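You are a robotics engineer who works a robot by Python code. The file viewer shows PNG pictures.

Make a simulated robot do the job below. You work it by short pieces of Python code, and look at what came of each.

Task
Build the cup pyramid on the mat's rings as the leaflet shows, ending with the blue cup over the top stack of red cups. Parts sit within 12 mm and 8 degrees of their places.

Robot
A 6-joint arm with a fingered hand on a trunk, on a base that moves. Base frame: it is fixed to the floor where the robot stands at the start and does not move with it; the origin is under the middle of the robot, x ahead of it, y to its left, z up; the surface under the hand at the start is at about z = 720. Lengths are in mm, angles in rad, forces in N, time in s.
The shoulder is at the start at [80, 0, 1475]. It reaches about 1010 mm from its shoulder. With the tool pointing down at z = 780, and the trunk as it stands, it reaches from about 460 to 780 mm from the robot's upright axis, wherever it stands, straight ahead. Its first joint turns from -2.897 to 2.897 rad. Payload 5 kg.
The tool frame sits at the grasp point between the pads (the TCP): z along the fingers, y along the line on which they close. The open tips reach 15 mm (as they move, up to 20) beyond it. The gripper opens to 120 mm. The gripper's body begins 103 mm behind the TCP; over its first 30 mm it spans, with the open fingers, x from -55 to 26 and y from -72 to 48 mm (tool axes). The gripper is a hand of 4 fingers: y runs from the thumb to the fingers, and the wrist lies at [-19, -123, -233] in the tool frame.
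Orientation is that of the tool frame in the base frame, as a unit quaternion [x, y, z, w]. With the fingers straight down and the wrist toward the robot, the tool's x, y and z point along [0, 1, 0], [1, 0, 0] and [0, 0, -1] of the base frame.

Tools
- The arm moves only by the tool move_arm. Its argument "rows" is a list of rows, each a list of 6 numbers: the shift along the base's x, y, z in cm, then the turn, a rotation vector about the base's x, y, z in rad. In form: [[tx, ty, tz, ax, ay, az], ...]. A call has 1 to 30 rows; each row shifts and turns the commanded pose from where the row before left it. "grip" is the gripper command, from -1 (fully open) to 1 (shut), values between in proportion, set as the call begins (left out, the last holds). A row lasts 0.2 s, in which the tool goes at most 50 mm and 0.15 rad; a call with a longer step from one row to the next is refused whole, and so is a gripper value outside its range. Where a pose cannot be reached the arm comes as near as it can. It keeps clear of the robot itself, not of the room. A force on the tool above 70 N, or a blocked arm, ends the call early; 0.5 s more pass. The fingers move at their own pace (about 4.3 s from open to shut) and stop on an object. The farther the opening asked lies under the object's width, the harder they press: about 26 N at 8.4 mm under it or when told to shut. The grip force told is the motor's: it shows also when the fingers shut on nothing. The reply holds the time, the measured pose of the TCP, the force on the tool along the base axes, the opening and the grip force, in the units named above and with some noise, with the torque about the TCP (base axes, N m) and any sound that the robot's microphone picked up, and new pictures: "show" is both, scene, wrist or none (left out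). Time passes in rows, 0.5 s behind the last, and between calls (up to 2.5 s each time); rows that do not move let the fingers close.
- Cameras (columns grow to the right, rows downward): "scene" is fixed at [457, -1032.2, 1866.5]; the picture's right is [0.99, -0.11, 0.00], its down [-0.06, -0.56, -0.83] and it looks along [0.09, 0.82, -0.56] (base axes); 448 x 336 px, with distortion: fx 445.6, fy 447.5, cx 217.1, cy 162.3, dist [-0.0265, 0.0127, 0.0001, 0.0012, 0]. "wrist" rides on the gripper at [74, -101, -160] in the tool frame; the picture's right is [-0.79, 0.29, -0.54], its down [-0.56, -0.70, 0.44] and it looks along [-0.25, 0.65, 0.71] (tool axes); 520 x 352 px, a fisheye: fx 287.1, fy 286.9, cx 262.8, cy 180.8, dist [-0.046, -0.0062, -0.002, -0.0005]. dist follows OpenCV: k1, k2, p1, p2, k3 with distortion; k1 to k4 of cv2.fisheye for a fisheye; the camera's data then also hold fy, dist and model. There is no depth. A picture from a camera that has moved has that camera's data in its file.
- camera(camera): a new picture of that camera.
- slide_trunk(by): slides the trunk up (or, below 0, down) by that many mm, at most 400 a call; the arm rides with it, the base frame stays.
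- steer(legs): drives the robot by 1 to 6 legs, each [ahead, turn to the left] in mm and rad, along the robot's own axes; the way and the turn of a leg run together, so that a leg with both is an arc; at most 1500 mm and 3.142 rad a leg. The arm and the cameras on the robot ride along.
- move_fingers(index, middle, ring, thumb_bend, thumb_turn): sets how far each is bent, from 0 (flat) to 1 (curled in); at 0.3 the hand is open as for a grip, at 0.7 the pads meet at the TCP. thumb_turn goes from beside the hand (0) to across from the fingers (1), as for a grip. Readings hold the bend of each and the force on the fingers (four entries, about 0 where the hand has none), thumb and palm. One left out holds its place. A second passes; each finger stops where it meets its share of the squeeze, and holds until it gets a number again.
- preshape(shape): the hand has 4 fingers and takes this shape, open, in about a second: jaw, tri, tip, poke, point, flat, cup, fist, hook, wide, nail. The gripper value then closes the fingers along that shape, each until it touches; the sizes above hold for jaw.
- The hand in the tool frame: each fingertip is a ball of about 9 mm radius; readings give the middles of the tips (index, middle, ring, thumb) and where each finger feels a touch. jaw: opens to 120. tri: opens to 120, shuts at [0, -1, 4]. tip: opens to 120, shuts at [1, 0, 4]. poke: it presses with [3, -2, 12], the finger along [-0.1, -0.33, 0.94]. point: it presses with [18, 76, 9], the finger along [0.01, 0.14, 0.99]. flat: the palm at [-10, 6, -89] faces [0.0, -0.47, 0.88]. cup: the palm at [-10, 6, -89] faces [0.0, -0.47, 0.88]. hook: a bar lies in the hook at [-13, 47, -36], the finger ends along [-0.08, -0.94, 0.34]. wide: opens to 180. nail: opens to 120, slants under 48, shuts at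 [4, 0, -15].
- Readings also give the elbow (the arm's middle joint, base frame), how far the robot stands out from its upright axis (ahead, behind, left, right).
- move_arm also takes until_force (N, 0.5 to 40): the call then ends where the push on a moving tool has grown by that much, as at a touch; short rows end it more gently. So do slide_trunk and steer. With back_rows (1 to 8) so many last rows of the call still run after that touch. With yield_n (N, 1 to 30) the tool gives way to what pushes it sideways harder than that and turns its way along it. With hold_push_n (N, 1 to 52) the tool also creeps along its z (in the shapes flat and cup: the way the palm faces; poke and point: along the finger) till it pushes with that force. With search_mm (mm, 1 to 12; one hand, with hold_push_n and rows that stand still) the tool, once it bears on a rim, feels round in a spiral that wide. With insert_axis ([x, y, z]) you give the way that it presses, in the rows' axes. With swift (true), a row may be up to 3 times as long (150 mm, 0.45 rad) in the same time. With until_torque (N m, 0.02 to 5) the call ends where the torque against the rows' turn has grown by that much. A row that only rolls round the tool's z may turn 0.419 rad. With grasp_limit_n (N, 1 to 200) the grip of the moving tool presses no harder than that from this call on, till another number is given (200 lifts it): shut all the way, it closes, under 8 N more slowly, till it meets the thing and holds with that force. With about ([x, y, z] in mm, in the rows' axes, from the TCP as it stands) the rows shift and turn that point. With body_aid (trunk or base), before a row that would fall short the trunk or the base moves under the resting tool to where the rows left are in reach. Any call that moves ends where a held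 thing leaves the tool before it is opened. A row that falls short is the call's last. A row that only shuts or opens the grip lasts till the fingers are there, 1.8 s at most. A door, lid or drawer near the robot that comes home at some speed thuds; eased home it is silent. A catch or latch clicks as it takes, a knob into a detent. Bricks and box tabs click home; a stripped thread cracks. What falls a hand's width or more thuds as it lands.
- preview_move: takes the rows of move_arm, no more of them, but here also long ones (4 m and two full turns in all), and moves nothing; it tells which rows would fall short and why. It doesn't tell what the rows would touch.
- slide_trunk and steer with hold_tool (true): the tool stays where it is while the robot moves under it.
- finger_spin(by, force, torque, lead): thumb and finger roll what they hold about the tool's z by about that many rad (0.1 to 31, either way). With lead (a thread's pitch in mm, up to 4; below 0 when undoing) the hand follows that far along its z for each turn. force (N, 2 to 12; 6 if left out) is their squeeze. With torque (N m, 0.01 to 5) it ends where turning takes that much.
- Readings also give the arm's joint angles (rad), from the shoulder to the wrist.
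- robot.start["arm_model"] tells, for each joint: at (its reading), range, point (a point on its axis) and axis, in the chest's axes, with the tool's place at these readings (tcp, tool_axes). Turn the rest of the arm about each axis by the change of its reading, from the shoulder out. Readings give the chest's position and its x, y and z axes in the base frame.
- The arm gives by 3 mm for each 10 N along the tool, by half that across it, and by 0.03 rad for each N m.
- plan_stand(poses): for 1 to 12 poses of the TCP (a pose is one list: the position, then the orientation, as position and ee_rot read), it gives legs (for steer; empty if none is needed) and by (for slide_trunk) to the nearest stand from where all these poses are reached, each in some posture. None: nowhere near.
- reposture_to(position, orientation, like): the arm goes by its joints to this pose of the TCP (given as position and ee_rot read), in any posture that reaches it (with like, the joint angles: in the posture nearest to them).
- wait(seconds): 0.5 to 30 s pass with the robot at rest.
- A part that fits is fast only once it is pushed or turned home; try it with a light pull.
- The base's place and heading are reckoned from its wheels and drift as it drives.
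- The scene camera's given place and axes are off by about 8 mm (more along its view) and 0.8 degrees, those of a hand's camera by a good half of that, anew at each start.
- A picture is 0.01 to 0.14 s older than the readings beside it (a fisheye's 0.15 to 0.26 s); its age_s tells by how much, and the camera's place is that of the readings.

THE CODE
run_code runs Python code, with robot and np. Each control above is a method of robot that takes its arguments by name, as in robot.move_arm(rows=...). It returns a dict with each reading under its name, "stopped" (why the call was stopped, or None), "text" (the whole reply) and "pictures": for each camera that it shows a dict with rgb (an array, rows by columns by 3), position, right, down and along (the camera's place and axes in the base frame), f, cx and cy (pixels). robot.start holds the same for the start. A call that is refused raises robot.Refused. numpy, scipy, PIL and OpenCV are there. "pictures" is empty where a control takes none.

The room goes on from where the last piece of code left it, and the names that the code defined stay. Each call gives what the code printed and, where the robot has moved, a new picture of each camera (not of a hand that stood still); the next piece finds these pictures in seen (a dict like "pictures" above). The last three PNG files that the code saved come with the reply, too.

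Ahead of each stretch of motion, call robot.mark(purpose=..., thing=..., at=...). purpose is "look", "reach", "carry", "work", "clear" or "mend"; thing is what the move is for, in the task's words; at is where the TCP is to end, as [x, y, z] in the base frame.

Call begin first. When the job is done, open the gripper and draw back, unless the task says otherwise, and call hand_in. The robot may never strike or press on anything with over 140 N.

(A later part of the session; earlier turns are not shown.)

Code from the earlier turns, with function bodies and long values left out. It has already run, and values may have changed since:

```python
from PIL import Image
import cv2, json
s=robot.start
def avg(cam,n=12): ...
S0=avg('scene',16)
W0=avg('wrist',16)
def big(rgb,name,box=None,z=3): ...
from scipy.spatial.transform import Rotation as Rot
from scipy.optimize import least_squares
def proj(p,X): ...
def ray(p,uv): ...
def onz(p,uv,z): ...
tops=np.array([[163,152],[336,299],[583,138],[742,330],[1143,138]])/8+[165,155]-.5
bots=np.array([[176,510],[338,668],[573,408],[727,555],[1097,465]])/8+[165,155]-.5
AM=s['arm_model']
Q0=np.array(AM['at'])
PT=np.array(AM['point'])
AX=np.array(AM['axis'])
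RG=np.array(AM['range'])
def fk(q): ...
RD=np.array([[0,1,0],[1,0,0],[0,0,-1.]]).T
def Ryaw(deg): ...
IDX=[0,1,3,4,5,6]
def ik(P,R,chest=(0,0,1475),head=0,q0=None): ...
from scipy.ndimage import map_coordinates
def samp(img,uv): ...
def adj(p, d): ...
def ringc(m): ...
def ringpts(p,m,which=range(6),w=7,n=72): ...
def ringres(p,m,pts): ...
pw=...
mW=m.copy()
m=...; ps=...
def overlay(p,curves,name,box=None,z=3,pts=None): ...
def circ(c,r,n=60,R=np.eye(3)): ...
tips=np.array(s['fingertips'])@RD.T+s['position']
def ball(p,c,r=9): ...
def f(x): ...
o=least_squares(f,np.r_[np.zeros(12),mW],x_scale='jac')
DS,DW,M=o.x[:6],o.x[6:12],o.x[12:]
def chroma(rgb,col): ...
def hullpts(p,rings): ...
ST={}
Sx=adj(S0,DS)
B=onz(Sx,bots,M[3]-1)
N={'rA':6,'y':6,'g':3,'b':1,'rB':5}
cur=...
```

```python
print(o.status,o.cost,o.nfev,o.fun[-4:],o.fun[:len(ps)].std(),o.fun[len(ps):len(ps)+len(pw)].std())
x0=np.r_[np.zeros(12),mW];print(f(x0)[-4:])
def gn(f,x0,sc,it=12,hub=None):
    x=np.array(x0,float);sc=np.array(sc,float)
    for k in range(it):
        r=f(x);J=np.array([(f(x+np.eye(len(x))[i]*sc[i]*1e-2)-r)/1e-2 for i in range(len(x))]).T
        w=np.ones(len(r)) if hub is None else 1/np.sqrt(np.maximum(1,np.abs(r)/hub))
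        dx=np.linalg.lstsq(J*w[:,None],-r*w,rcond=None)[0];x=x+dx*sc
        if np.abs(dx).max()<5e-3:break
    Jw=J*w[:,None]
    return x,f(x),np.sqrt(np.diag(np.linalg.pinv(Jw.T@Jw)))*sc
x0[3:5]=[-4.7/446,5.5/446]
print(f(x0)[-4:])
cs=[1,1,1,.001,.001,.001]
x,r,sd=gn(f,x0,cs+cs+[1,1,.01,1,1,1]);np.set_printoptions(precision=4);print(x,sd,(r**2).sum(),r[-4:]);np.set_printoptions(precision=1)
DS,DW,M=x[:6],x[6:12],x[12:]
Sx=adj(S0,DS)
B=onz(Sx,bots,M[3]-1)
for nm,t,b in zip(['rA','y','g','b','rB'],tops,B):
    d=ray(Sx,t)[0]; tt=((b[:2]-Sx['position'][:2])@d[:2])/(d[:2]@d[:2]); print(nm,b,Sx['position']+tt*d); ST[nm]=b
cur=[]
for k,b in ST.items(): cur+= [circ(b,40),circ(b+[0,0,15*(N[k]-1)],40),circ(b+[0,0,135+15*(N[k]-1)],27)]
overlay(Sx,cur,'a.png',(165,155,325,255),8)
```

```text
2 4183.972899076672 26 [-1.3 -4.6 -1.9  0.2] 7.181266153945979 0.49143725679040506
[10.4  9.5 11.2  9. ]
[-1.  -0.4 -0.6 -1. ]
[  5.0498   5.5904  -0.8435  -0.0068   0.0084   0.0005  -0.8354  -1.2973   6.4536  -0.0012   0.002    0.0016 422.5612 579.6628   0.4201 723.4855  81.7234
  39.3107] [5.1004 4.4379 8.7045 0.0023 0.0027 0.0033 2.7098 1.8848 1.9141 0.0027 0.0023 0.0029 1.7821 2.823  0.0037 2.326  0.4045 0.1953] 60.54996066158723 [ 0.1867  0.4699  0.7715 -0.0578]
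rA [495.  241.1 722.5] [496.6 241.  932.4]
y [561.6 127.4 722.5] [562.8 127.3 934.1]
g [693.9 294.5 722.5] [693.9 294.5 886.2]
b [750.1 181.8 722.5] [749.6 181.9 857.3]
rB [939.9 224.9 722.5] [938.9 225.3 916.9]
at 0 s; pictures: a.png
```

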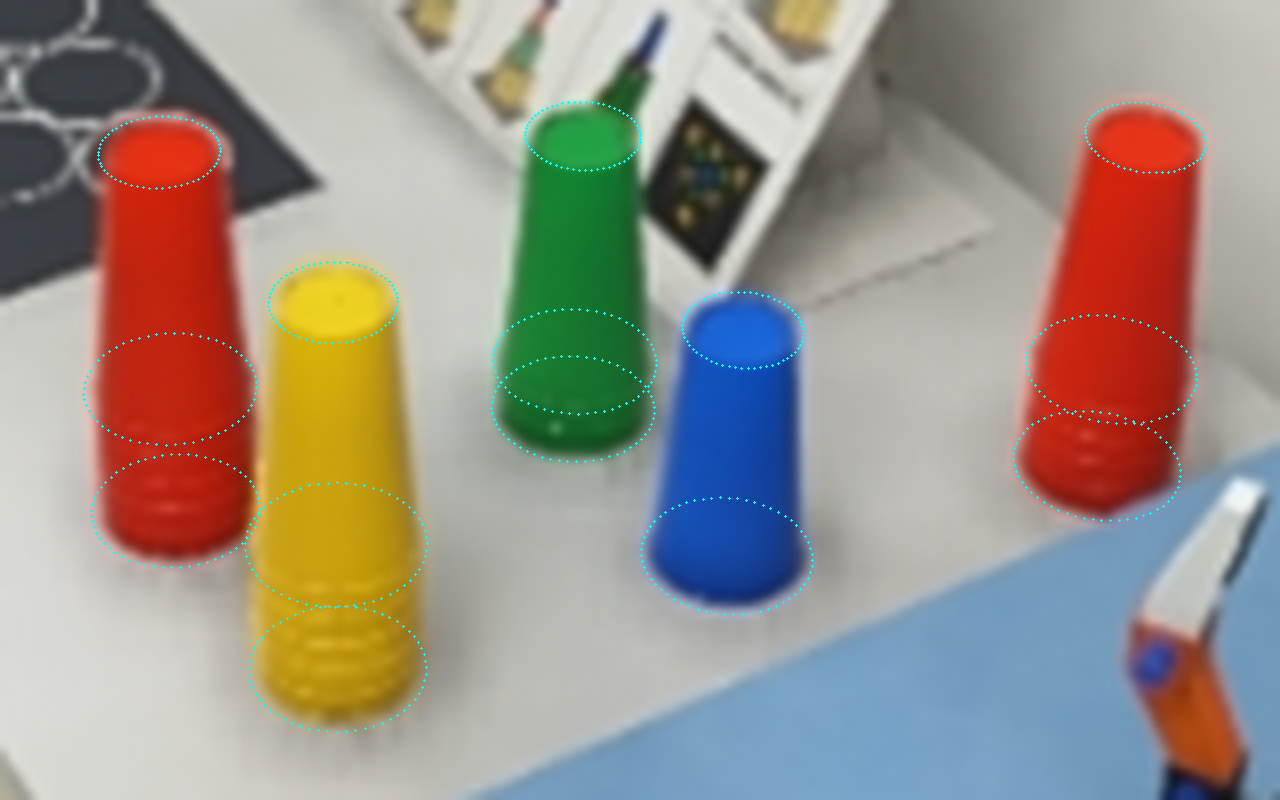

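```python
CMD={'p':np.array(s['position']),'R':RD.copy()}
LOG=[]
def G(gap): return float(np.clip(1-gap/60,-1,1))
def rep(r,full=False):
    ks=['time','stopped','position','ee_rot','contact_force','finger_gap','gripper_force','finger forces']
    print(r['text'] if full else ' | '.join(f"{k}: {r.get(k)}" for k in ks+[k for k in r if 'sound' in k]))
def dense(wps,rad):
    wps=[np.array(w,float) for w in wps];pts=[wps[0]]
    for i in range(1,len(wps)-1):
        a,b,c=wps[i-1:i+2];la,lc=np.linalg.norm(a-b),np.linalg.norm(c-b)
        r=rad[i-1] if np.ndim(rad) else rad
        ra,rc=(r if np.ndim(r) else (r,r))
        ra=min(ra,la*(1 if i==1 else .5));rc=min(rc,lc*(1 if i==len(wps)-2 else .5))
        A=b+(a-b)/la*ra;C=b+(c-b)/lc*rc
        pts+=[(1-t)**2*A+2*t*(1-t)*b+t*t*C for t in np.linspace(0,1,20)]
    pts.append(wps[-1]);pts=np.array(pts)
    sl=np.r_[0,np.cumsum(np.linalg.norm(np.diff(pts,axis=0),axis=1))]
    u=np.linspace(0,sl[-1],max(int(sl[-1]),20))
    return np.c_[[np.interp(u,sl,pts[:,k]) for k in range(3)]].T,u
def plan(wps,R1=None,rad=40,vmax=44,acc=16,v0=None,v1=None,p0=None,R0=None):
    # rows along a rounded path; the turn is spread over the sideways travel
    p0=CMD['p'] if p0 is None else p0; R0=CMD['R'] if R0 is None else R0; R1=R0 if R1 is None else R1
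    P,u=dense([p0]+list(wps),rad);ds=u[1]-u[0]
    rv=Rot.from_matrix(R1@R0.T).as_rotvec();ang=np.linalg.norm(rv)
    h=np.r_[0,np.cumsum(np.linalg.norm(np.diff(P[:,:2],axis=0),axis=1))]
    fr=h/h[-1] if h[-1]>60 else u/u[-1]
    v=np.full(len(u),float(vmax));v=np.minimum(v,.13/np.maximum(np.gradient(fr,u)*ang,1e-9))
    T=np.gradient(P,u,axis=0);kap=np.linalg.norm(np.gradient(T,u,axis=0),axis=1);v=np.minimum(v,np.maximum(np.sqrt(22/np.maximum(kap,1e-6)),14))
    if v0: v[u<v0[0]]=np.minimum(v[u<v0[0]],v0[1])
    if v1: v[u>u[-1]-v1[0]]=np.minimum(v[u>u[-1]-v1[0]],v1[1])
    v[0]=v[-1]=min(3,vmax)
    for i in range(1,len(v)): v[i]=min(v[i],np.sqrt(v[i-1]**2+2*acc*ds))
    for i in range(len(v)-2,-1,-1): v[i]=min(v[i],np.sqrt(v[i+1]**2+2*acc*ds))
    t=np.r_[0,np.cumsum(ds/(.5*(v[1:]+v[:-1])))];n=max(int(np.ceil(t[-1])),1)
    us=np.interp(np.linspace(0,t[-1],n+1),t,u)
    Ps=np.c_[[np.interp(us,u,P[:,k]) for k in range(3)]].T;fs=np.interp(us,u,fr)
    return np.c_[np.diff(Ps,axis=0)/10,np.diff(fs)[:,None]*rv],Ps[-1],R1
def go(wps,R1=None,gap=None,still=0,pl={},**kw):
    rows,p1,R1=plan(wps,R1,**pl);rows=rows.tolist()+[[0]*6]*still
    assert len(rows)<=30,len(rows)
    if gap is not None: kw['grip']=G(gap)
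    r=robot.move_arm(rows=rows,**kw)
    CMD['p'],CMD['R']=p1,R1
    if r['stopped']: CMD['p']=np.array(r['position'])
    LOG.append((CMD['p'].copy(),R1,r));rep(r);return r
robot.mark(purpose='reach',thing='red cup',at=[495,241,912])
r=robot.preshape(shape='tri');rep(r,True)
r=robot.slide_trunk(by=-50);rep(r,True);CMD['p']=np.array(r['position'])
rows,_,_=plan([[495,241,1000]],Ryaw(30));print(len(rows),robot.preview_move(rows=rows.tolist())['text'])
r=go([[495,241,1000]],Ryaw(30),gap=80);rep(r,True)
```

```text
time: 0.9
position: [291.3, 654.5, 1064.5]
ee_rot: [0.707, 0.707, 0.0, 0.0]
contact_force: [-0.3, 0.1, -0.3]
moment: [-0.01, 0.01, 0.02]
finger_gap: 118.6
gripper_force: 0.0
shape: tri
bend: [0.31, 0.3, 0.94, 0.3, 0.97]
finger forces: [0.0, 0.1, 0.1, 0.1, 0.1, 0.0]
fingertips: [[10.8, 68.6, 3.2], [-11.2, 68.4, 4.9], [-33.5, -8.5, -62.4], [0.5, -70.0, 1.7]]
joint angles: [-1.433, 0.764, 0.0, 1.185, -0.658, -1.791, 1.232]
elbow: [123.8, 306.9, 1206.1]
trunk travel left (down, up): [-754.0, 86.0]
robot x, y, heading: [0.3, -3.3, 0.003]
stands out: [383.0, 296.0, 744.0, 338.0]
chest position: [0.6, 0.9, 1474.9]
chest axes: [[1.0, 0.0, 0.0], [0.0, 1.0, -0.0002], [0.0, 0.0002, 1.0]]
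time: 2.1
position: [290.2, 653.2, 1013.6]
ee_rot: [0.707, 0.707, 0.0, 0.0]
contact_force: [-0.5, 0.3, 0.1]
moment: [-0.01, 0.01, 0.01]
finger_gap: 118.6
gripper_force: 0.1
shape: tri
bend: [0.31, 0.3, 0.95, 0.3, 0.97]
finger forces: [0.0, 0.0, 0.0, 0.1, 0.0, 0.0]
fingertips: [[10.8, 68.6, 3.2], [-11.2, 68.4, 4.9], [-33.6, -8.5, -65.0], [0.5, -70.0, 1.7]]
joint angles: [-1.433, 0.764, 0.0, 1.183, -0.658, -1.791, 1.234]
elbow: [123.6, 307.2, 1154.5]
trunk travel left (down, up): [-704.0, 136.0]
robot x, y, heading: [0.3, -3.3, 0.003]
stands out: [383.0, 296.0, 744.0, 338.0]
chest position: [1.2, 0.6, 1425.6]
chest axes: [[1.0, 0.0, 0.0], [0.0, 1.0, -0.0002], [0.0, 0.0002, 1.0]]
13 every row is in reach
fingertips at the last pose, as now bent (base frame): [[549.0, 285.0, 997.0], [560.0, 266.0, 996.0], [504.0, 208.0, 1066.0], [435.0, 206.0, 999.0]]
time: 5.2 | stopped: None | position: [495.3, 242.3, 1001.4] | ee_rot: [0.499, 0.867, -0.002, -0.001] | contact_force: [-0.6, -0.3, 0.9] | finger_gap: 79.3 | gripper_force: 0.1 | finger forces: [0.0, 0.1, 0.0, 0.0, 0.0, 0.0]
time: 5.2
position: [495.3, 242.3, 1001.4]
ee_rot: [0.499, 0.867, -0.002, -0.001]
contact_force: [-0.6, -0.3, 0.9]
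moment: [-0.05, -0.03, 0.03]
finger_gap: 79.3
gripper_force: 0.1
shape: tri
bend: [0.43, 0.43, 0.95, 0.44, 0.99]
finger forces: [0.0, 0.1, 0.0, 0.0, 0.0, 0.0]
fingertips: [[10.4, 48.4, 5.5], [-12.9, 49.2, 4.0], [-33.0, -8.1, -65.2], [0.4, -49.0, 2.9]]
joint angles: [-0.473, 0.122, 0.0, 2.215, 0.033, -1.696, -0.038]
elbow: [155.6, 40.5, 1025.2]
joints allow a turn about the tool's z of: [1.047, -1.047]
trunk travel left (down, up): [-704.0, 136.0]
robot x, y, heading: [0.3, -3.3, 0.003]
stands out: [581.0, 296.0, 338.0, 338.0]
chest position: [1.3, 0.4, 1425.7]
chest axes: [[1.0, 0.0, 0.0], [0.0, 1.0, -0.0001], [0.0, 0.0001, 1.0]]
at 5 s; pictures: scene, wrist
```

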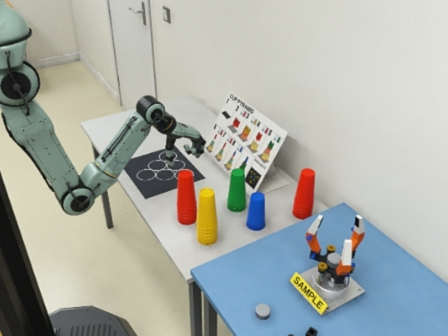

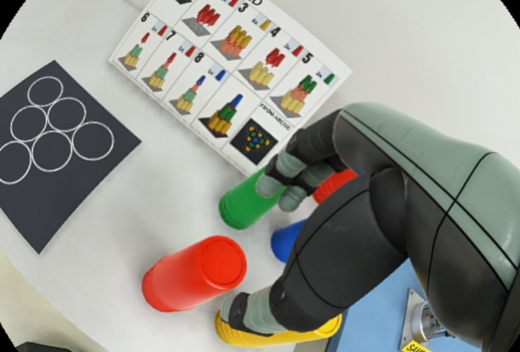

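```python
W1=avg('wrist',8);S1=avg('scene',6)
print(W1['position'],seen['wrist']['position'])
def rect(p,cs,name,size=(1400,900)):
    # rectify a planar quad given by its 4 corner pixels
    d=ray(p,cs);Mx=np.c_[p['right'],p['down'],p['along']];dc=d@Mx;n=(dc[:,:2]/dc[:,2:]).astype(np.float32)
    H=cv2.getPerspectiveTransform(np.float32([[0,0],[size[0],0],size,[0,size[1]]]),n)
    g=np.stack(np.meshgrid(np.arange(size[0]),np.arange(size[1])),-1).reshape(-1,2);q=np.c_[g,np.ones(len(g))]@H.T;q/=q[:,2:]
    uv=proj(p,p['position']+q@Mx.T).reshape(size[1],size[0],2).astype(np.float32)
    Image.fromarray(np.clip(cv2.remap(p['rgb'].astype(np.float32),uv[...,0],uv[...,1],cv2.INTER_LANCZOS4),0,255).astype(np.uint8)).save(name)
rect(W1,[[178,-45],[353,71],[252,182],[108,62]],'a.png')
big(W1['rgb'],'b.png',(120,150,360,352),5)
```

```text
[ 371.1  255.6 1161.1] [ 371.1  255.6 1161.1]
at 5 s; pictures: a.png, b.png
```

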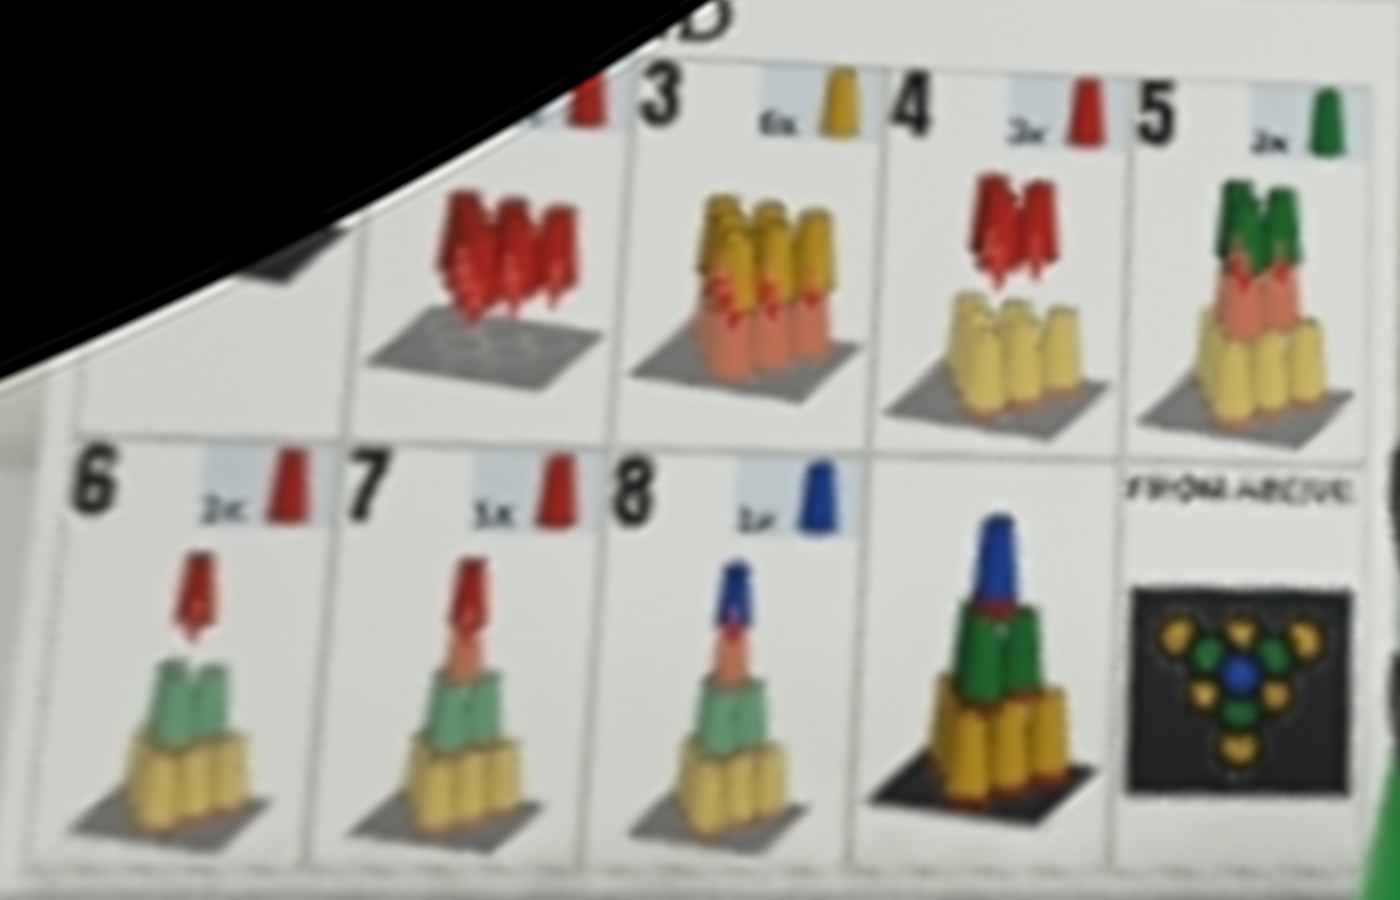

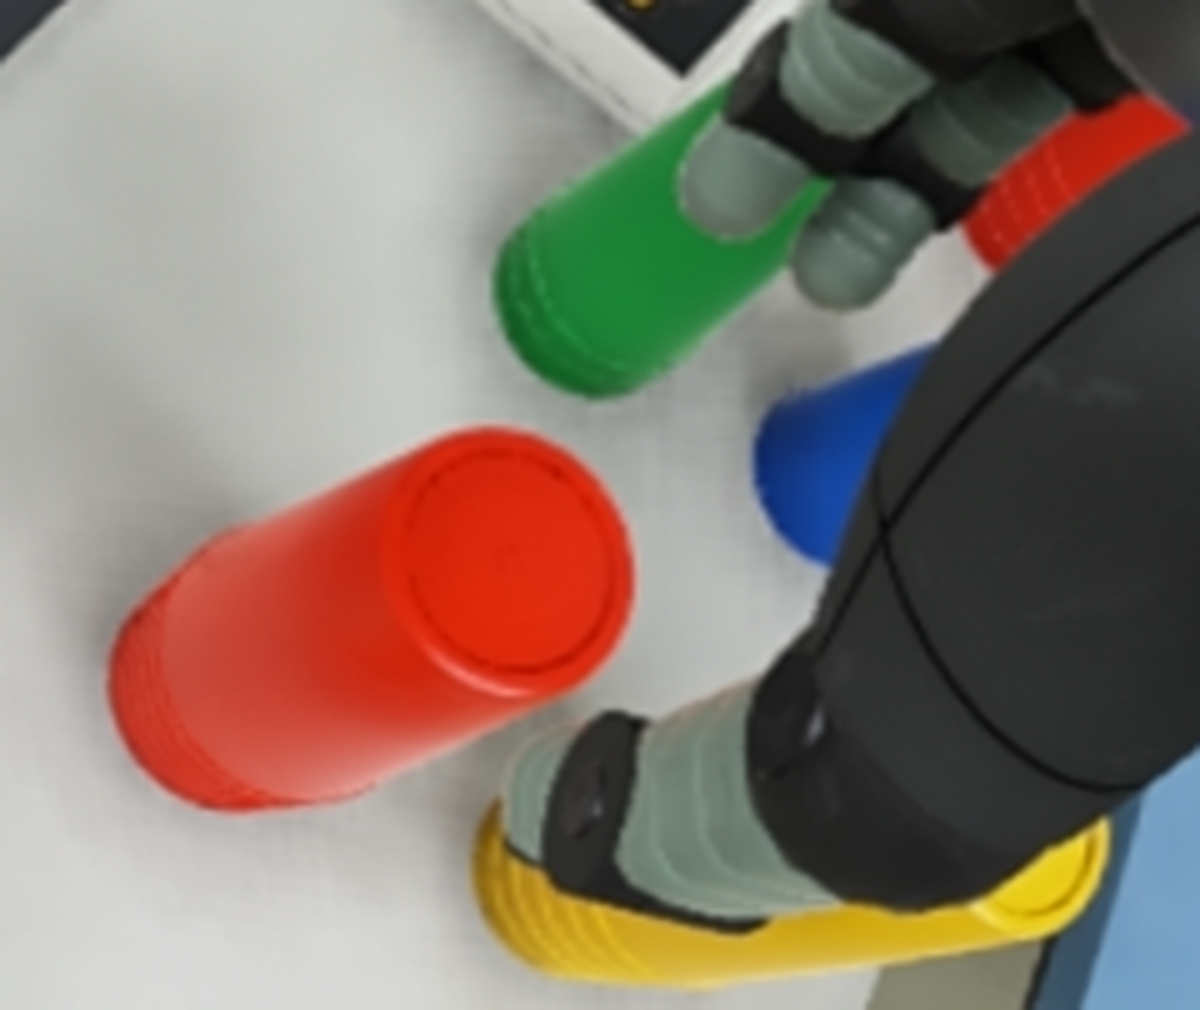

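```python
from scipy.ndimage import gaussian_filter
def edges(p,col,thr=45):
    c=chroma(p['rgb'],col);cg=gaussian_filter(c,1.0);gy,gx=np.gradient(cg)
    cs_,_=cv2.findContours((c>thr).astype(np.uint8),cv2.RETR_LIST,cv2.CHAIN_APPROX_NONE)
    cs_=[k[:,0] for k in cs_ if len(k)>15]
    if not cs_: return np.zeros((0,7))
    P=np.vstack(cs_).astype(float);H,W=c.shape
    P=P[(P[:,0]>4)&(P[:,1]>4)&(P[:,0]<W-5)&(P[:,1]<H-5)]
    n=-np.c_[samp(gx,P),samp(gy,P)];n/=np.linalg.norm(n,axis=1,keepdims=True)+1e-9
    t=np.linspace(-3,3,25);out=[];rgb=p['rgb'].astype(float)
    for a,b in zip(P,n):
        for it in range(2):
            v=samp(c,a+t[:,None]*b);hi,lo=v[:3].mean(),v[-3:].mean()
            k=np.where((v[:-1]>=(hi+lo)/2)&(v[1:]<(hi+lo)/2))[0]
            if hi-lo<45 or lo>28 or len(k)!=1: break
            k=k[0];a=a+b*(t[k]+.25*(v[k]-(hi+lo)/2)/(v[k]-v[k+1]))
        else: out.append(np.r_[a,b,[samp(rgb[...,j],(a+3.5*b)[None])[0] for j in range(3)]])
    return np.array(out).reshape(-1,7)
def profile(cp,n=1):
    h,R1,R0,RL,pit=cp;z0=(n-1)*pit;t=np.linspace(0,1,40)
    return np.r_[np.arange(n)*pit+1,z0+t*(h-1.5),z0+h],np.r_[np.full(n,RL),R0+(R1-R0)*t,R1-1.2]
def sild(p,uv,base,prof,ax=(0,0,1)):
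    ax=np.array(ax,float);ax/=np.linalg.norm(ax);z,rr=prof
    d=ray(p,uv);o=p['position']-base;t=(z[None]-o@ax)/(d@ax)[:,None]
    X=o+t[...,None]*d[:,None]-z[None,:,None]*ax
    return (np.linalg.norm(X,axis=2)-rr).min(1)
def silres(p,E,base,prof,ax=(0,0,1),grad=False):
    a=sild(p,E[:,:2],base,prof,ax);g=(sild(p,E[:,:2]+.5*E[:,2:4],base,prof,ax)-sild(p,E[:,:2]-.5*E[:,2:4],base,prof,ax))
    r=a/np.maximum(g,.3)
    return (r,g) if grad else r
def gate(p,E,base,prof,ax=(0,0,1),tol=3):
    if not len(E): return E
    r,g=silres(p,E,base,prof,ax,True);mp=np.linalg.norm(p['position']-base-np.array(ax)*prof[0][-1])/p['f']
    return E[(np.abs(r)<tol)&(g>.7*mp)]
def fitrings(p,m,ws=(10,7,7),which=range(6)):
    m=m.copy()
    for w in ws:
        pts=ringpts(p,m,which,w=w)
        x,r,_=gn(lambda x:ringres(p,np.r_[x,m[3:]],pts),m[:3],[1,1,.01],hub=.3);m[:3]=x
    return m,pts[np.abs(r)<.8]
m1,pw1=fitrings(adj(W1,DW),M);print(m1,len(pw1))
CP=np.array([135,25.5,36,37.5,15.])
KS=list(ST)
RV=[('s',S0,ps),('w',W0,pw),('w',W1,pw1)]   # ring views
CV=[(0,k,edges(S0,k[0]),N[k]) for k in KS]+[(2,k,edges(W1,k[0]),N[k]) for k in KS[:4]]
def bundle(tols=(4,2,1.2)):
    global DS,DW,M,CP
    nv=len(RV)
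    def un(x): return x[:6],x[6:12],x[12:18],x[18:23],x[23:33].reshape(5,2),x[33:35],x[35:].reshape(nv,6)
    def cams(x):
        ds,dw,mm,cp,st,eb,dv=un(x);return [adj(p,ds if t=='s' else dw+dv[i]) for i,(t,p,_) in enumerate(RV)]
    x=np.r_[DS,DW,M,CP,np.ravel([ST[k][:2] for k in KS]),0,0,np.zeros(6*nv)]
    for tol in tols:
        ds,dw,mm,cp,st,eb,dv=un(x);C=cams(x)
        Es=[gate(C[v],E,np.r_[st[KS.index(k)],mm[3]-1],profile(cp,n),tol=tol) for v,k,E,n in CV]
        def f(x):
            ds,dw,mm,cp,st,eb,dv=un(x);C=cams(x)
            o=[ringres(C[i],mm,pts)/.35 for i,(t,p,pts) in enumerate(RV) if len(pts)]
            o+=[(silres(C[v],E,np.r_[st[KS.index(k)],mm[3]-1],profile(cp,n))-eb[int(RV[v][0]=='w')])/.7 for (v,k,_,n),E in zip(CV,Es) if len(E)]
            tp=(proj(C[0],tips[[2,3]])-(np.array([[663,412],[255,393]])/12+[90,60]-.5)).ravel()/0.5
            return np.r_[np.concatenate(o),ds/[6,6,10,.01,.01,.01],dw/[3,3,4,.005,.005,.005],(mm[3]-721)/4,tp,eb/.2,(dv/[.6,.6,.6,.001,.001,.001]).ravel()]
        x,r,sd=gn(f,x,cs+cs+[1,1,.01,1,1,1]+[1]*15+[.1,.1]+cs*nv,it=5,hub=.7)
    DS,DW,M,CP,st,eb,dv=un(x)
    for k,v in zip(KS,st): ST[k]=np.r_[v,M[3]-1]
    with np.printoptions(precision=4):
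        print('DS',DS,'\nDW',DW,sd[6:12],'\nM',M,sd[12:18],'\nCP',CP,sd[18:23],'\n',ST,eb,'\n',dv,r.std(),[len(E) for E in Es])
    return Es
Es=bundle()
cur=[]
for k,b in ST.items(): cur+= [circ(b+[0,0,1],CP[3]),circ(b+[0,0,1+CP[4]*(N[k]-1)],CP[3]),circ(b+[0,0,CP[0]+CP[4]*(N[k]-1)],CP[1])]
overlay(adj(W1,DW),cur,'b.png',(120,150,360,352),5,np.vstack(Es[5:])[:,:2])
overlay(adj(S0,DS),cur,'a.png',(165,155,325,255),8,np.vstack(Es[:5])[:,:2])
```

```text
[423.7 577.4   0.4 723.5  81.7  39.3] 245
DS [ 3.1989  3.2323 -0.3756 -0.0079  0.0098 -0.0018] 
DW [ 0.1002 -2.4435  6.3102 -0.0014 -0.0008  0.0027] [2.0801 1.5509 1.5996 0.0015 0.0014 0.0019] 
M [423.7019 580.4354   0.4205 722.4908  81.8816  39.4033] [1.2412 1.8278 0.0024 1.7333 0.199  0.0986] 
CP [135.77    25.2286  36.4339  38.1129  15.3035] [0.8618 0.1805 0.3196 0.2749 0.1715] 
 {'rA': array([496.6766, 244.4089, 721.4908]), 'y': array([562.5816, 131.108 , 721.4908]), 'g': array([694.9008, 296.9695, 721.4908]), 'b': array([750.3201, 186.2015, 721.4908]), 'rB': array([940.965 , 227.3793, 721.4908])} [-0.3804 -0.105 ] 
 [[-0.      0.      0.     -0.     -0.     -0.    ]
 [-0.064  -0.0131  0.1315  0.0002  0.0003 -0.0004]
 [ 0.068  -0.0714 -0.0686 -0.0002 -0.0003  0.0005]] 0.3030511730773373 [129, 134, 96, 93, 116, 255, 146, 96, 52]
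at 5 s; pictures: b.png, a.png
```

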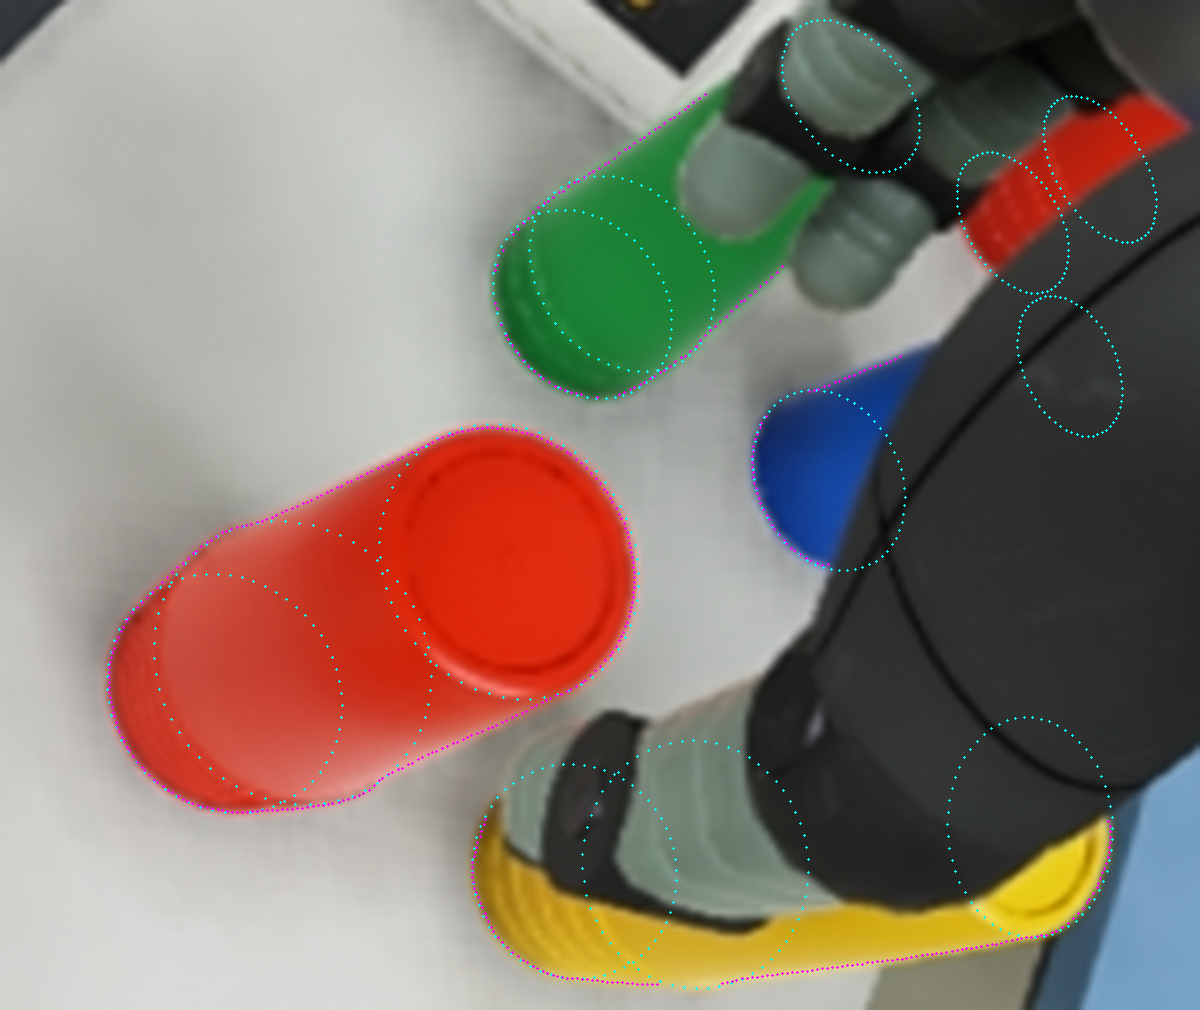

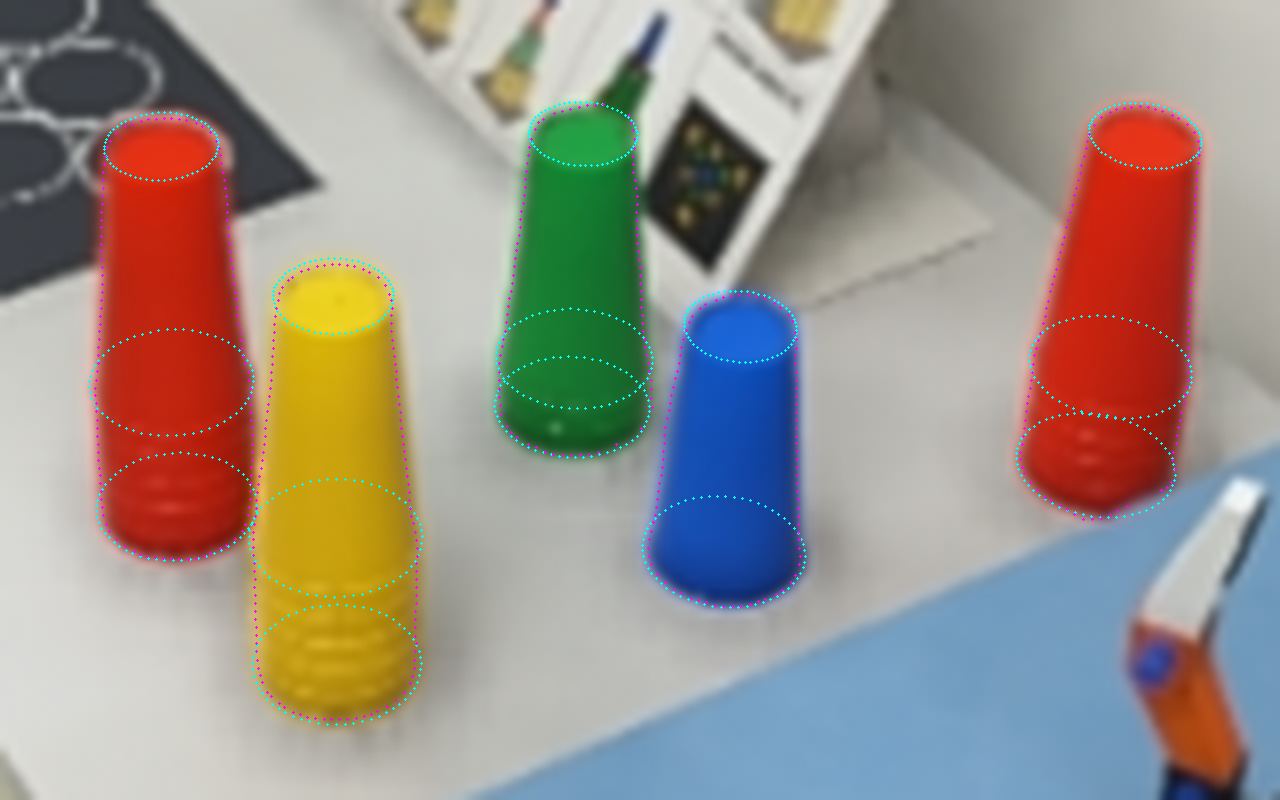

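```python
r1=LOG[-1][2]
def toolR(r): return Rot.from_quat(r['ee_rot']).as_matrix()
def tipsW(r): return np.array(r['fingertips'])@toolR(r).T+r['position']
for r_,W in ((s,W0),(r1,W1)):
    with np.printoptions(precision=4): print((W['position']-r_['position'])@toolR(r_), W['right']@toolR(r_),W['along']@toolR(r_))
Wx=adj(W1,DW)
overlay(Wx,[ball(Wx,t) for t in tipsW(r1)],'b.png',(200,150,330,352),6)
Sx=adj(S1,DS)
overlay(Sx,[ball(Sx,t) for t in tipsW(r1)],'a.png',(150,120,220,190),12)
```

```text
[  73.4 -101.9 -158.9] [-0.7898  0.2863 -0.5425] [-0.2537  0.6527  0.7139]
[  73.8491 -101.4226 -159.2683] [-0.789   0.2886 -0.5424] [-0.2515  0.6537  0.7138]
at 5 s; pictures: b.png, a.png
```

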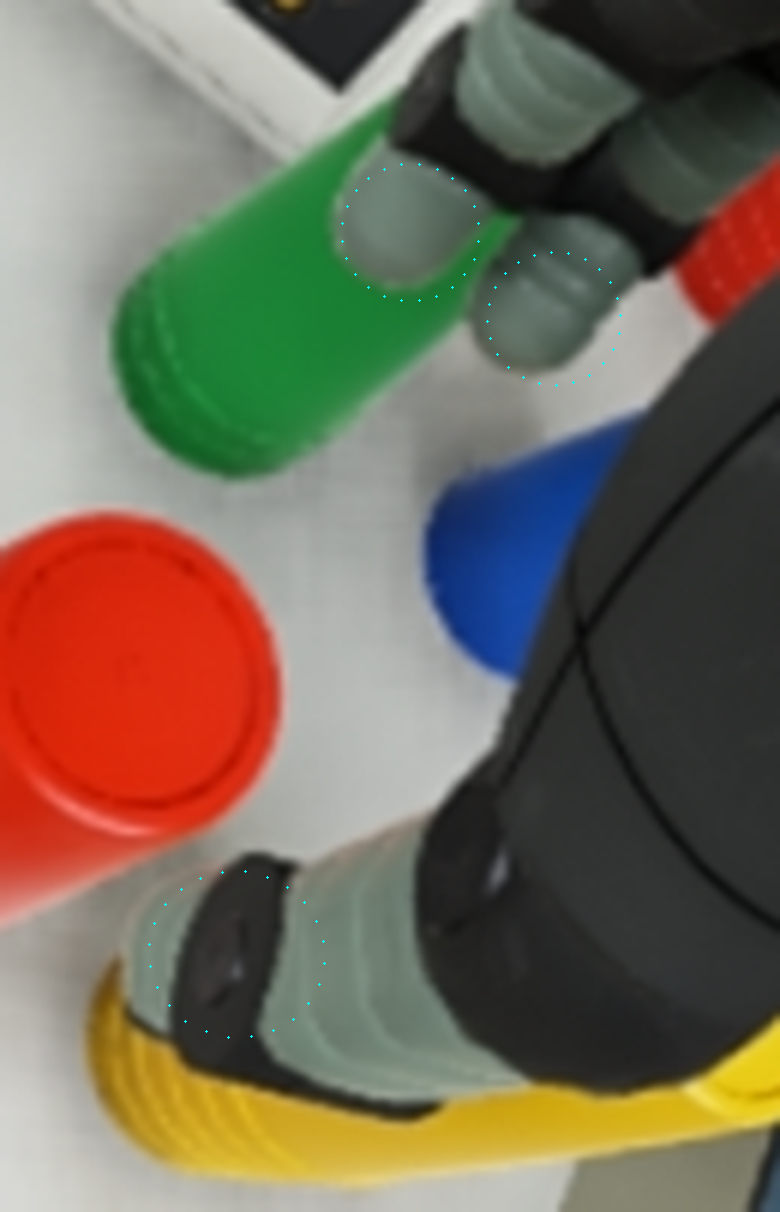

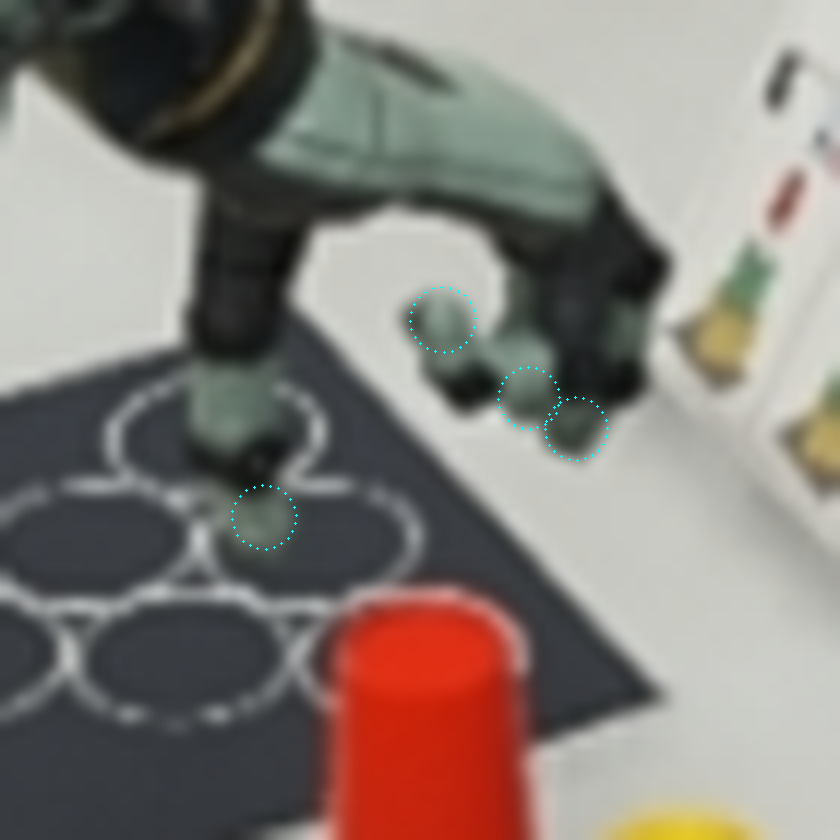

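```python
TIPS=[(0,tips[[2,3]],np.array([[663,412],[255,393]])/12+[90,60]-.5,.5),
      (0,tipsW(r1)[[1,2,3]],np.array([[574,432],[437,320],[261,524]])/12+[150,120]-.5,.4),
      (2,tipsW(r1)[[0,1]],np.array([[398,222],[537,312]])/6+[200,150]-.5,.7)]
def bundle(tols=(2,1.2)):
    global DS,DW,M,CP,EB
    nv=len(RV)
    def un(x): return x[:6],x[6:12],x[12:18],x[18:23],x[23:33].reshape(5,2),x[33:35],x[35:].reshape(nv,6)
    def cams(x):
        ds,dw,mm,cp,st,eb,dv=un(x);return [adj(p,ds if t=='s' else dw+dv[i]) for i,(t,p,_) in enumerate(RV)]
    x=np.r_[DS,DW,M,CP,np.ravel([ST[k][:2] for k in KS]),0,0,np.zeros(6*nv)]
    for tol in tols:
        ds,dw,mm,cp,st,eb,dv=un(x);C=cams(x)
        Es=[gate(C[v],E,np.r_[st[KS.index(k)],mm[3]-1],profile(cp,n),tol=tol) for v,k,E,n in CV]
        def f(x):
            ds,dw,mm,cp,st,eb,dv=un(x);C=cams(x)
            o=[ringres(C[i],mm,pts)/.35 for i,(t,p,pts) in enumerate(RV) if len(pts)]
            o+=[(silres(C[v],E,np.r_[st[KS.index(k)],mm[3]-1],profile(cp,n))-eb[int(RV[v][0]=='w')])/.7 for (v,k,_,n),E in zip(CV,Es) if len(E)]
            o+=[(proj(C[v],X)-uv).ravel()/sg for v,X,uv,sg in TIPS]
            return np.r_[np.concatenate(o),ds/[6,6,10,.01,.01,.01],dw/[3,3,5,.005,.005,.005],(mm[3]-721)/4,eb/.2,(dv/[.6,.6,.6,.001,.001,.001]).ravel()]
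        x,r,sd=gn(f,x,cs+cs+[1,1,.01,1,1,1]+[1]*15+[.1,.1]+cs*nv,it=5,hub=.7)
    DS,DW,M,CP,st,EB,dv=un(x)
    for k,v in zip(KS,st): ST[k]=np.r_[v,M[3]-1]
    with np.printoptions(precision=4):
        print('DS',DS,'\nDW',DW,sd[6:12],'\nM',M,sd[12:18],'\nCP',CP,sd[18:23],'\n',ST,EB,'\n',dv,r.std(),[len(E) for E in Es])
    return Es
Es=bundle()
CMD['p']=CMD['p']+[.6,1.1,1.1]
DEP=18
def topz(k,n): return ST[k][2]+CP[0]+CP[4]*(n-1)
P=np.r_[ST['rA'][:2],topz('rA',6)-DEP];print(P)
assert np.linalg.norm(P-[497.5,243,915])<4
robot.mark(purpose='reach',thing='red cup',at=P.tolist())
r=go([P],gap=70,pl=dict(vmax=25,acc=10))
r=robot.move_arm(rows=[[0]*6],grip=1,grasp_limit_n=8);rep(r,True)
```

```text
DS [ 6.1816  2.2848 -3.4764 -0.0085  0.0085 -0.0023] 
DW [ 2.2001 -1.3495  5.7902 -0.0005 -0.0013  0.0017] [0.734  0.7622 1.1705 0.0013 0.0013 0.0017] 
M [423.81   578.5136   0.422  723.3346  81.9288  39.4269] [0.8009 0.7595 0.002  0.9181 0.169  0.0845] 
CP [135.7835  25.2267  36.4231  38.0987  15.3275] [0.8483 0.1776 0.3158 0.2704 0.1692] 
 {'rA': array([497.3114, 242.4121, 722.3346]), 'y': array([563.4232, 129.1747, 722.3346]), 'g': array([695.5952, 295.3066, 722.3346]), 'b': array([751.2085, 184.566 , 722.3346]), 'rB': array([941.9157, 225.9027, 722.3346])} [-0.3692 -0.0915] 
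 [[-0.      0.      0.     -0.     -0.      0.    ]
 [ 0.0068 -0.0824  0.2077  0.0003  0.0004 -0.0004]
 [ 0.0771  0.0284 -0.1573 -0.0003 -0.0004  0.0005]] 0.30611287189543773 [129, 134, 96, 93, 116, 255, 146, 96, 52]
[497.3 242.4 916.8]
time: 6.8 | stopped: None | position: [496.7, 240.7, 916.2] | ee_rot: [0.499, 0.867, -0.002, 0.0] | contact_force: [-0.3, -0.2, -0.1] | finger_gap: 69.7 | gripper_force: 0.0 | finger forces: [0.0, 0.0, 0.0, 0.1, 0.0, 0.0]
time: 8.5
position: [496.8, 240.7, 916.4]
ee_rot: [0.499, 0.867, -0.002, 0.0]
contact_force: [-0.4, -1.0, 0.6]
mean force: [0.17, 0.09, 0.11]
moment: [-0.02, 0.0, 0.0]
finger_gap: 47.4
gripper_force: 8.3
shape: tri
bend: [0.54, 0.55, 0.98, 0.54, 1.0]
finger forces: [3.2, 3.8, 0.0, 0.0, 6.8, 0.0]
fingertips: [[12.3, 31.8, 5.4], [-11.3, 31.9, 4.9], [-32.0, -8.6, -71.2], [-0.3, -35.6, 4.0]]
touch: [[8.9, 25.7, 5.4], [-10.0, 26.1, 4.7], -, [-0.3, -27.1, 3.8]]
joint angles: [-0.469, 0.012, 0.0, 2.066, 0.035, -1.438, -0.049]
elbow: [117.7, 21.8, 1021.5]
joints allow a turn about the tool's z of: [1.396, -1.571]
trunk travel left (down, up): [-704.0, 136.0]
robot x, y, heading: [0.3, -3.3, 0.003]
stands out: [573.0, 296.0, 338.0, 338.0]
chest position: [1.2, 0.4, 1425.7]
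chest axes: [[1.0, 0.0, 0.0], [0.0, 1.0, -0.0001], [0.0, 0.0001, 1.0]]
at 8 s; pictures: scene, wrist
```

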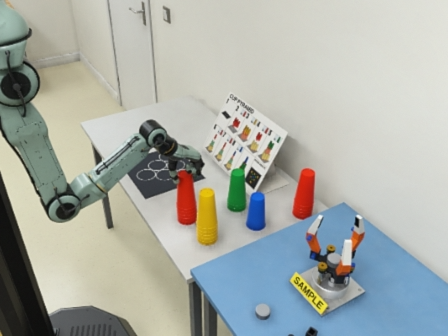

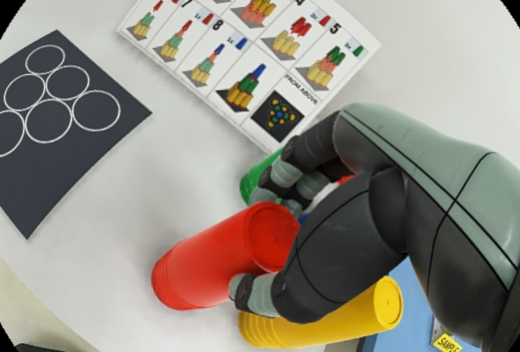

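```python
W2=avg('wrist',4)
m2,pw2=fitrings(adj(W2,DW),M);print(m2,len(pw2))
RV.append(('w',W2,pw2));CV+=[(3,k,edges(W2,k[0]),N[k]) for k in ('rA','y')]
Es=bundle()
def fitcup(views,col,base,ax=(0,0,1),n=1,tols=(8,4,2,1.2),zs=None,ts=.2,Es=None):
    # pose of one cup from its outlines; views: list of (camera, edge bias)
    Es=Es or [edges(p,col) for p,_ in views];pr=profile(CP,n);ax=np.array(ax,float);x=np.r_[base,ax[:2]/ax[2]];x0=x.copy()
    for tol in tols:
        Eg=[gate(p,E,x[:3],pr,np.r_[x[3:],1],tol if p['model']=='fisheye' else max(tol/2.5,1.2)) for (p,_),E in zip(views,Es)]
        f=lambda x:np.concatenate([(silres(p,E,x[:3],pr,np.r_[x[3:],1])-b)/.6 for (p,b),E in zip(views,Eg) if len(E)]+[(x-x0)/[20,20,zs or 20,ts,ts]])
        x,r,sd=gn(f,x,[1,1,1,.01,.01],it=6,hub=.7)
    a=np.r_[x[3:],1];return x[:3],a/np.linalg.norm(a),Eg,sd,r.std()
def views(n=3,scene=True):
    v=[(adj(avg('wrist',n),DW),EB[1])]
    if scene: v.append((adj(avg('scene',2),DS),EB[0]))
    return v
def inhand(r,col,V=None,show=None):
    V=V or views();R=toolR(r);P=np.array(r['position'])
    b,a,Eg,sd,e=fitcup(V,col,P+R@[0,0,CP[0]-DEP],-R[:,2])
    with np.printoptions(precision=2): print('rim',b,'tilt deg',np.degrees(a[:2]),'| tool: rim',(b-P)@R,'top',(b+a*CP[0]-P)@R,'sd',sd[:3],[len(E) for E in Eg],round(e,2))
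    if show:
        Ra=Rot.align_vectors([a],[[0,0,1]])[0].as_matrix()
        overlay(V[0][0],[circ(b+a,CP[3],R=Ra),circ(b+a*CP[0],CP[1],R=Ra)],show,(80,120,360,352),4,Eg[0][:,:2])
    return b,a,V
b,a,V=inhand(r,'r')
RC=ringc(M);print(RC)
robot.mark(purpose='carry',thing='red cup',at=(RC[0]+[0,0,CP[0]-DEP]).tolist())
r=go([CMD['p']+[0,0,138]],pl=dict(vmax=30,acc=10,v0=(20,10)))
b,a,V=inhand(r,'r',show='a.png')
big(V[1][0]['rgb'],'b.png',(130,80,290,250),6)
```

```text
[422.8 579.4   0.4 723.3  81.9  39.4] 229
DS [ 6.5014  2.6252 -1.6328 -0.0082  0.0082 -0.0017] 
DW [ 2.2374 -1.9144  6.339  -0.0016 -0.0011  0.0021] [0.6213 0.7517 1.0447 0.0012 0.0011 0.0015] 
M [423.743  578.3879   0.4209 723.8808  81.8181  39.3709] [0.7777 0.7022 0.0019 0.851  0.1495 0.0742] 
CP [135.3633  24.9322  36.5101  38.0568  15.3689] [0.7241 0.1333 0.223  0.197  0.1446] 
 {'rA': array([497.0834, 242.3905, 722.8808]), 'y': array([563.3628, 129.5151, 722.8808]), 'g': array([695.253 , 295.2755, 722.8808]), 'b': array([750.655 , 184.4373, 722.8808]), 'rB': array([941.1571, 225.6399, 722.8808])} [-0.3544  0.0423] 
 [[-0.     -0.      0.      0.     -0.     -0.    ]
 [ 0.0604 -0.0414  0.1167  0.0002  0.0005 -0.0003]
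 [ 0.2294  0.5685 -0.5547  0.0004 -0.0014  0.0009]
 [-0.2053 -1.6132  0.3513 -0.0048  0.0001 -0.0003]] 0.3604886875006727 [129, 134, 96, 93, 116, 255, 146, 97, 52, 258, 193]
rim [495.11 242.32 799.73] tilt deg [ 0.7  -0.35] | tool: rim [  2.48  -0.24 116.67] top [  0.68   0.3  -18.68] sd [0.25 0.09 0.33] [173, 67] 0.5
[[433.4 672.4 723.9]
 [466.9 597.7 723.9]
 [500.3 523.  723.9]
 [385.5 606.1 723.9]
 [418.9 531.4 723.9]
 [337.5 539.8 723.9]]
time: 10.7 | stopped: None | position: [497.6, 242.6, 1053.4] | ee_rot: [0.5, 0.866, -0.002, 0.0] | contact_force: [-0.2, 0.7, -0.6] | finger_gap: 46.8 | gripper_force: 8.1 | finger forces: [3.2, 3.6, 0.1, 0.0, 7.1, 0.0]
rim [495.89 247.25 934.42] tilt deg [-0.12 -1.24] | tool: rim [  5.12   1.25 118.97] top [  2.45  -0.93 -16.35] sd [0.16 0.08 0.31] [194, 83] 0.51
at 11 s; pictures: scene, wrist, a.png, b.png
```

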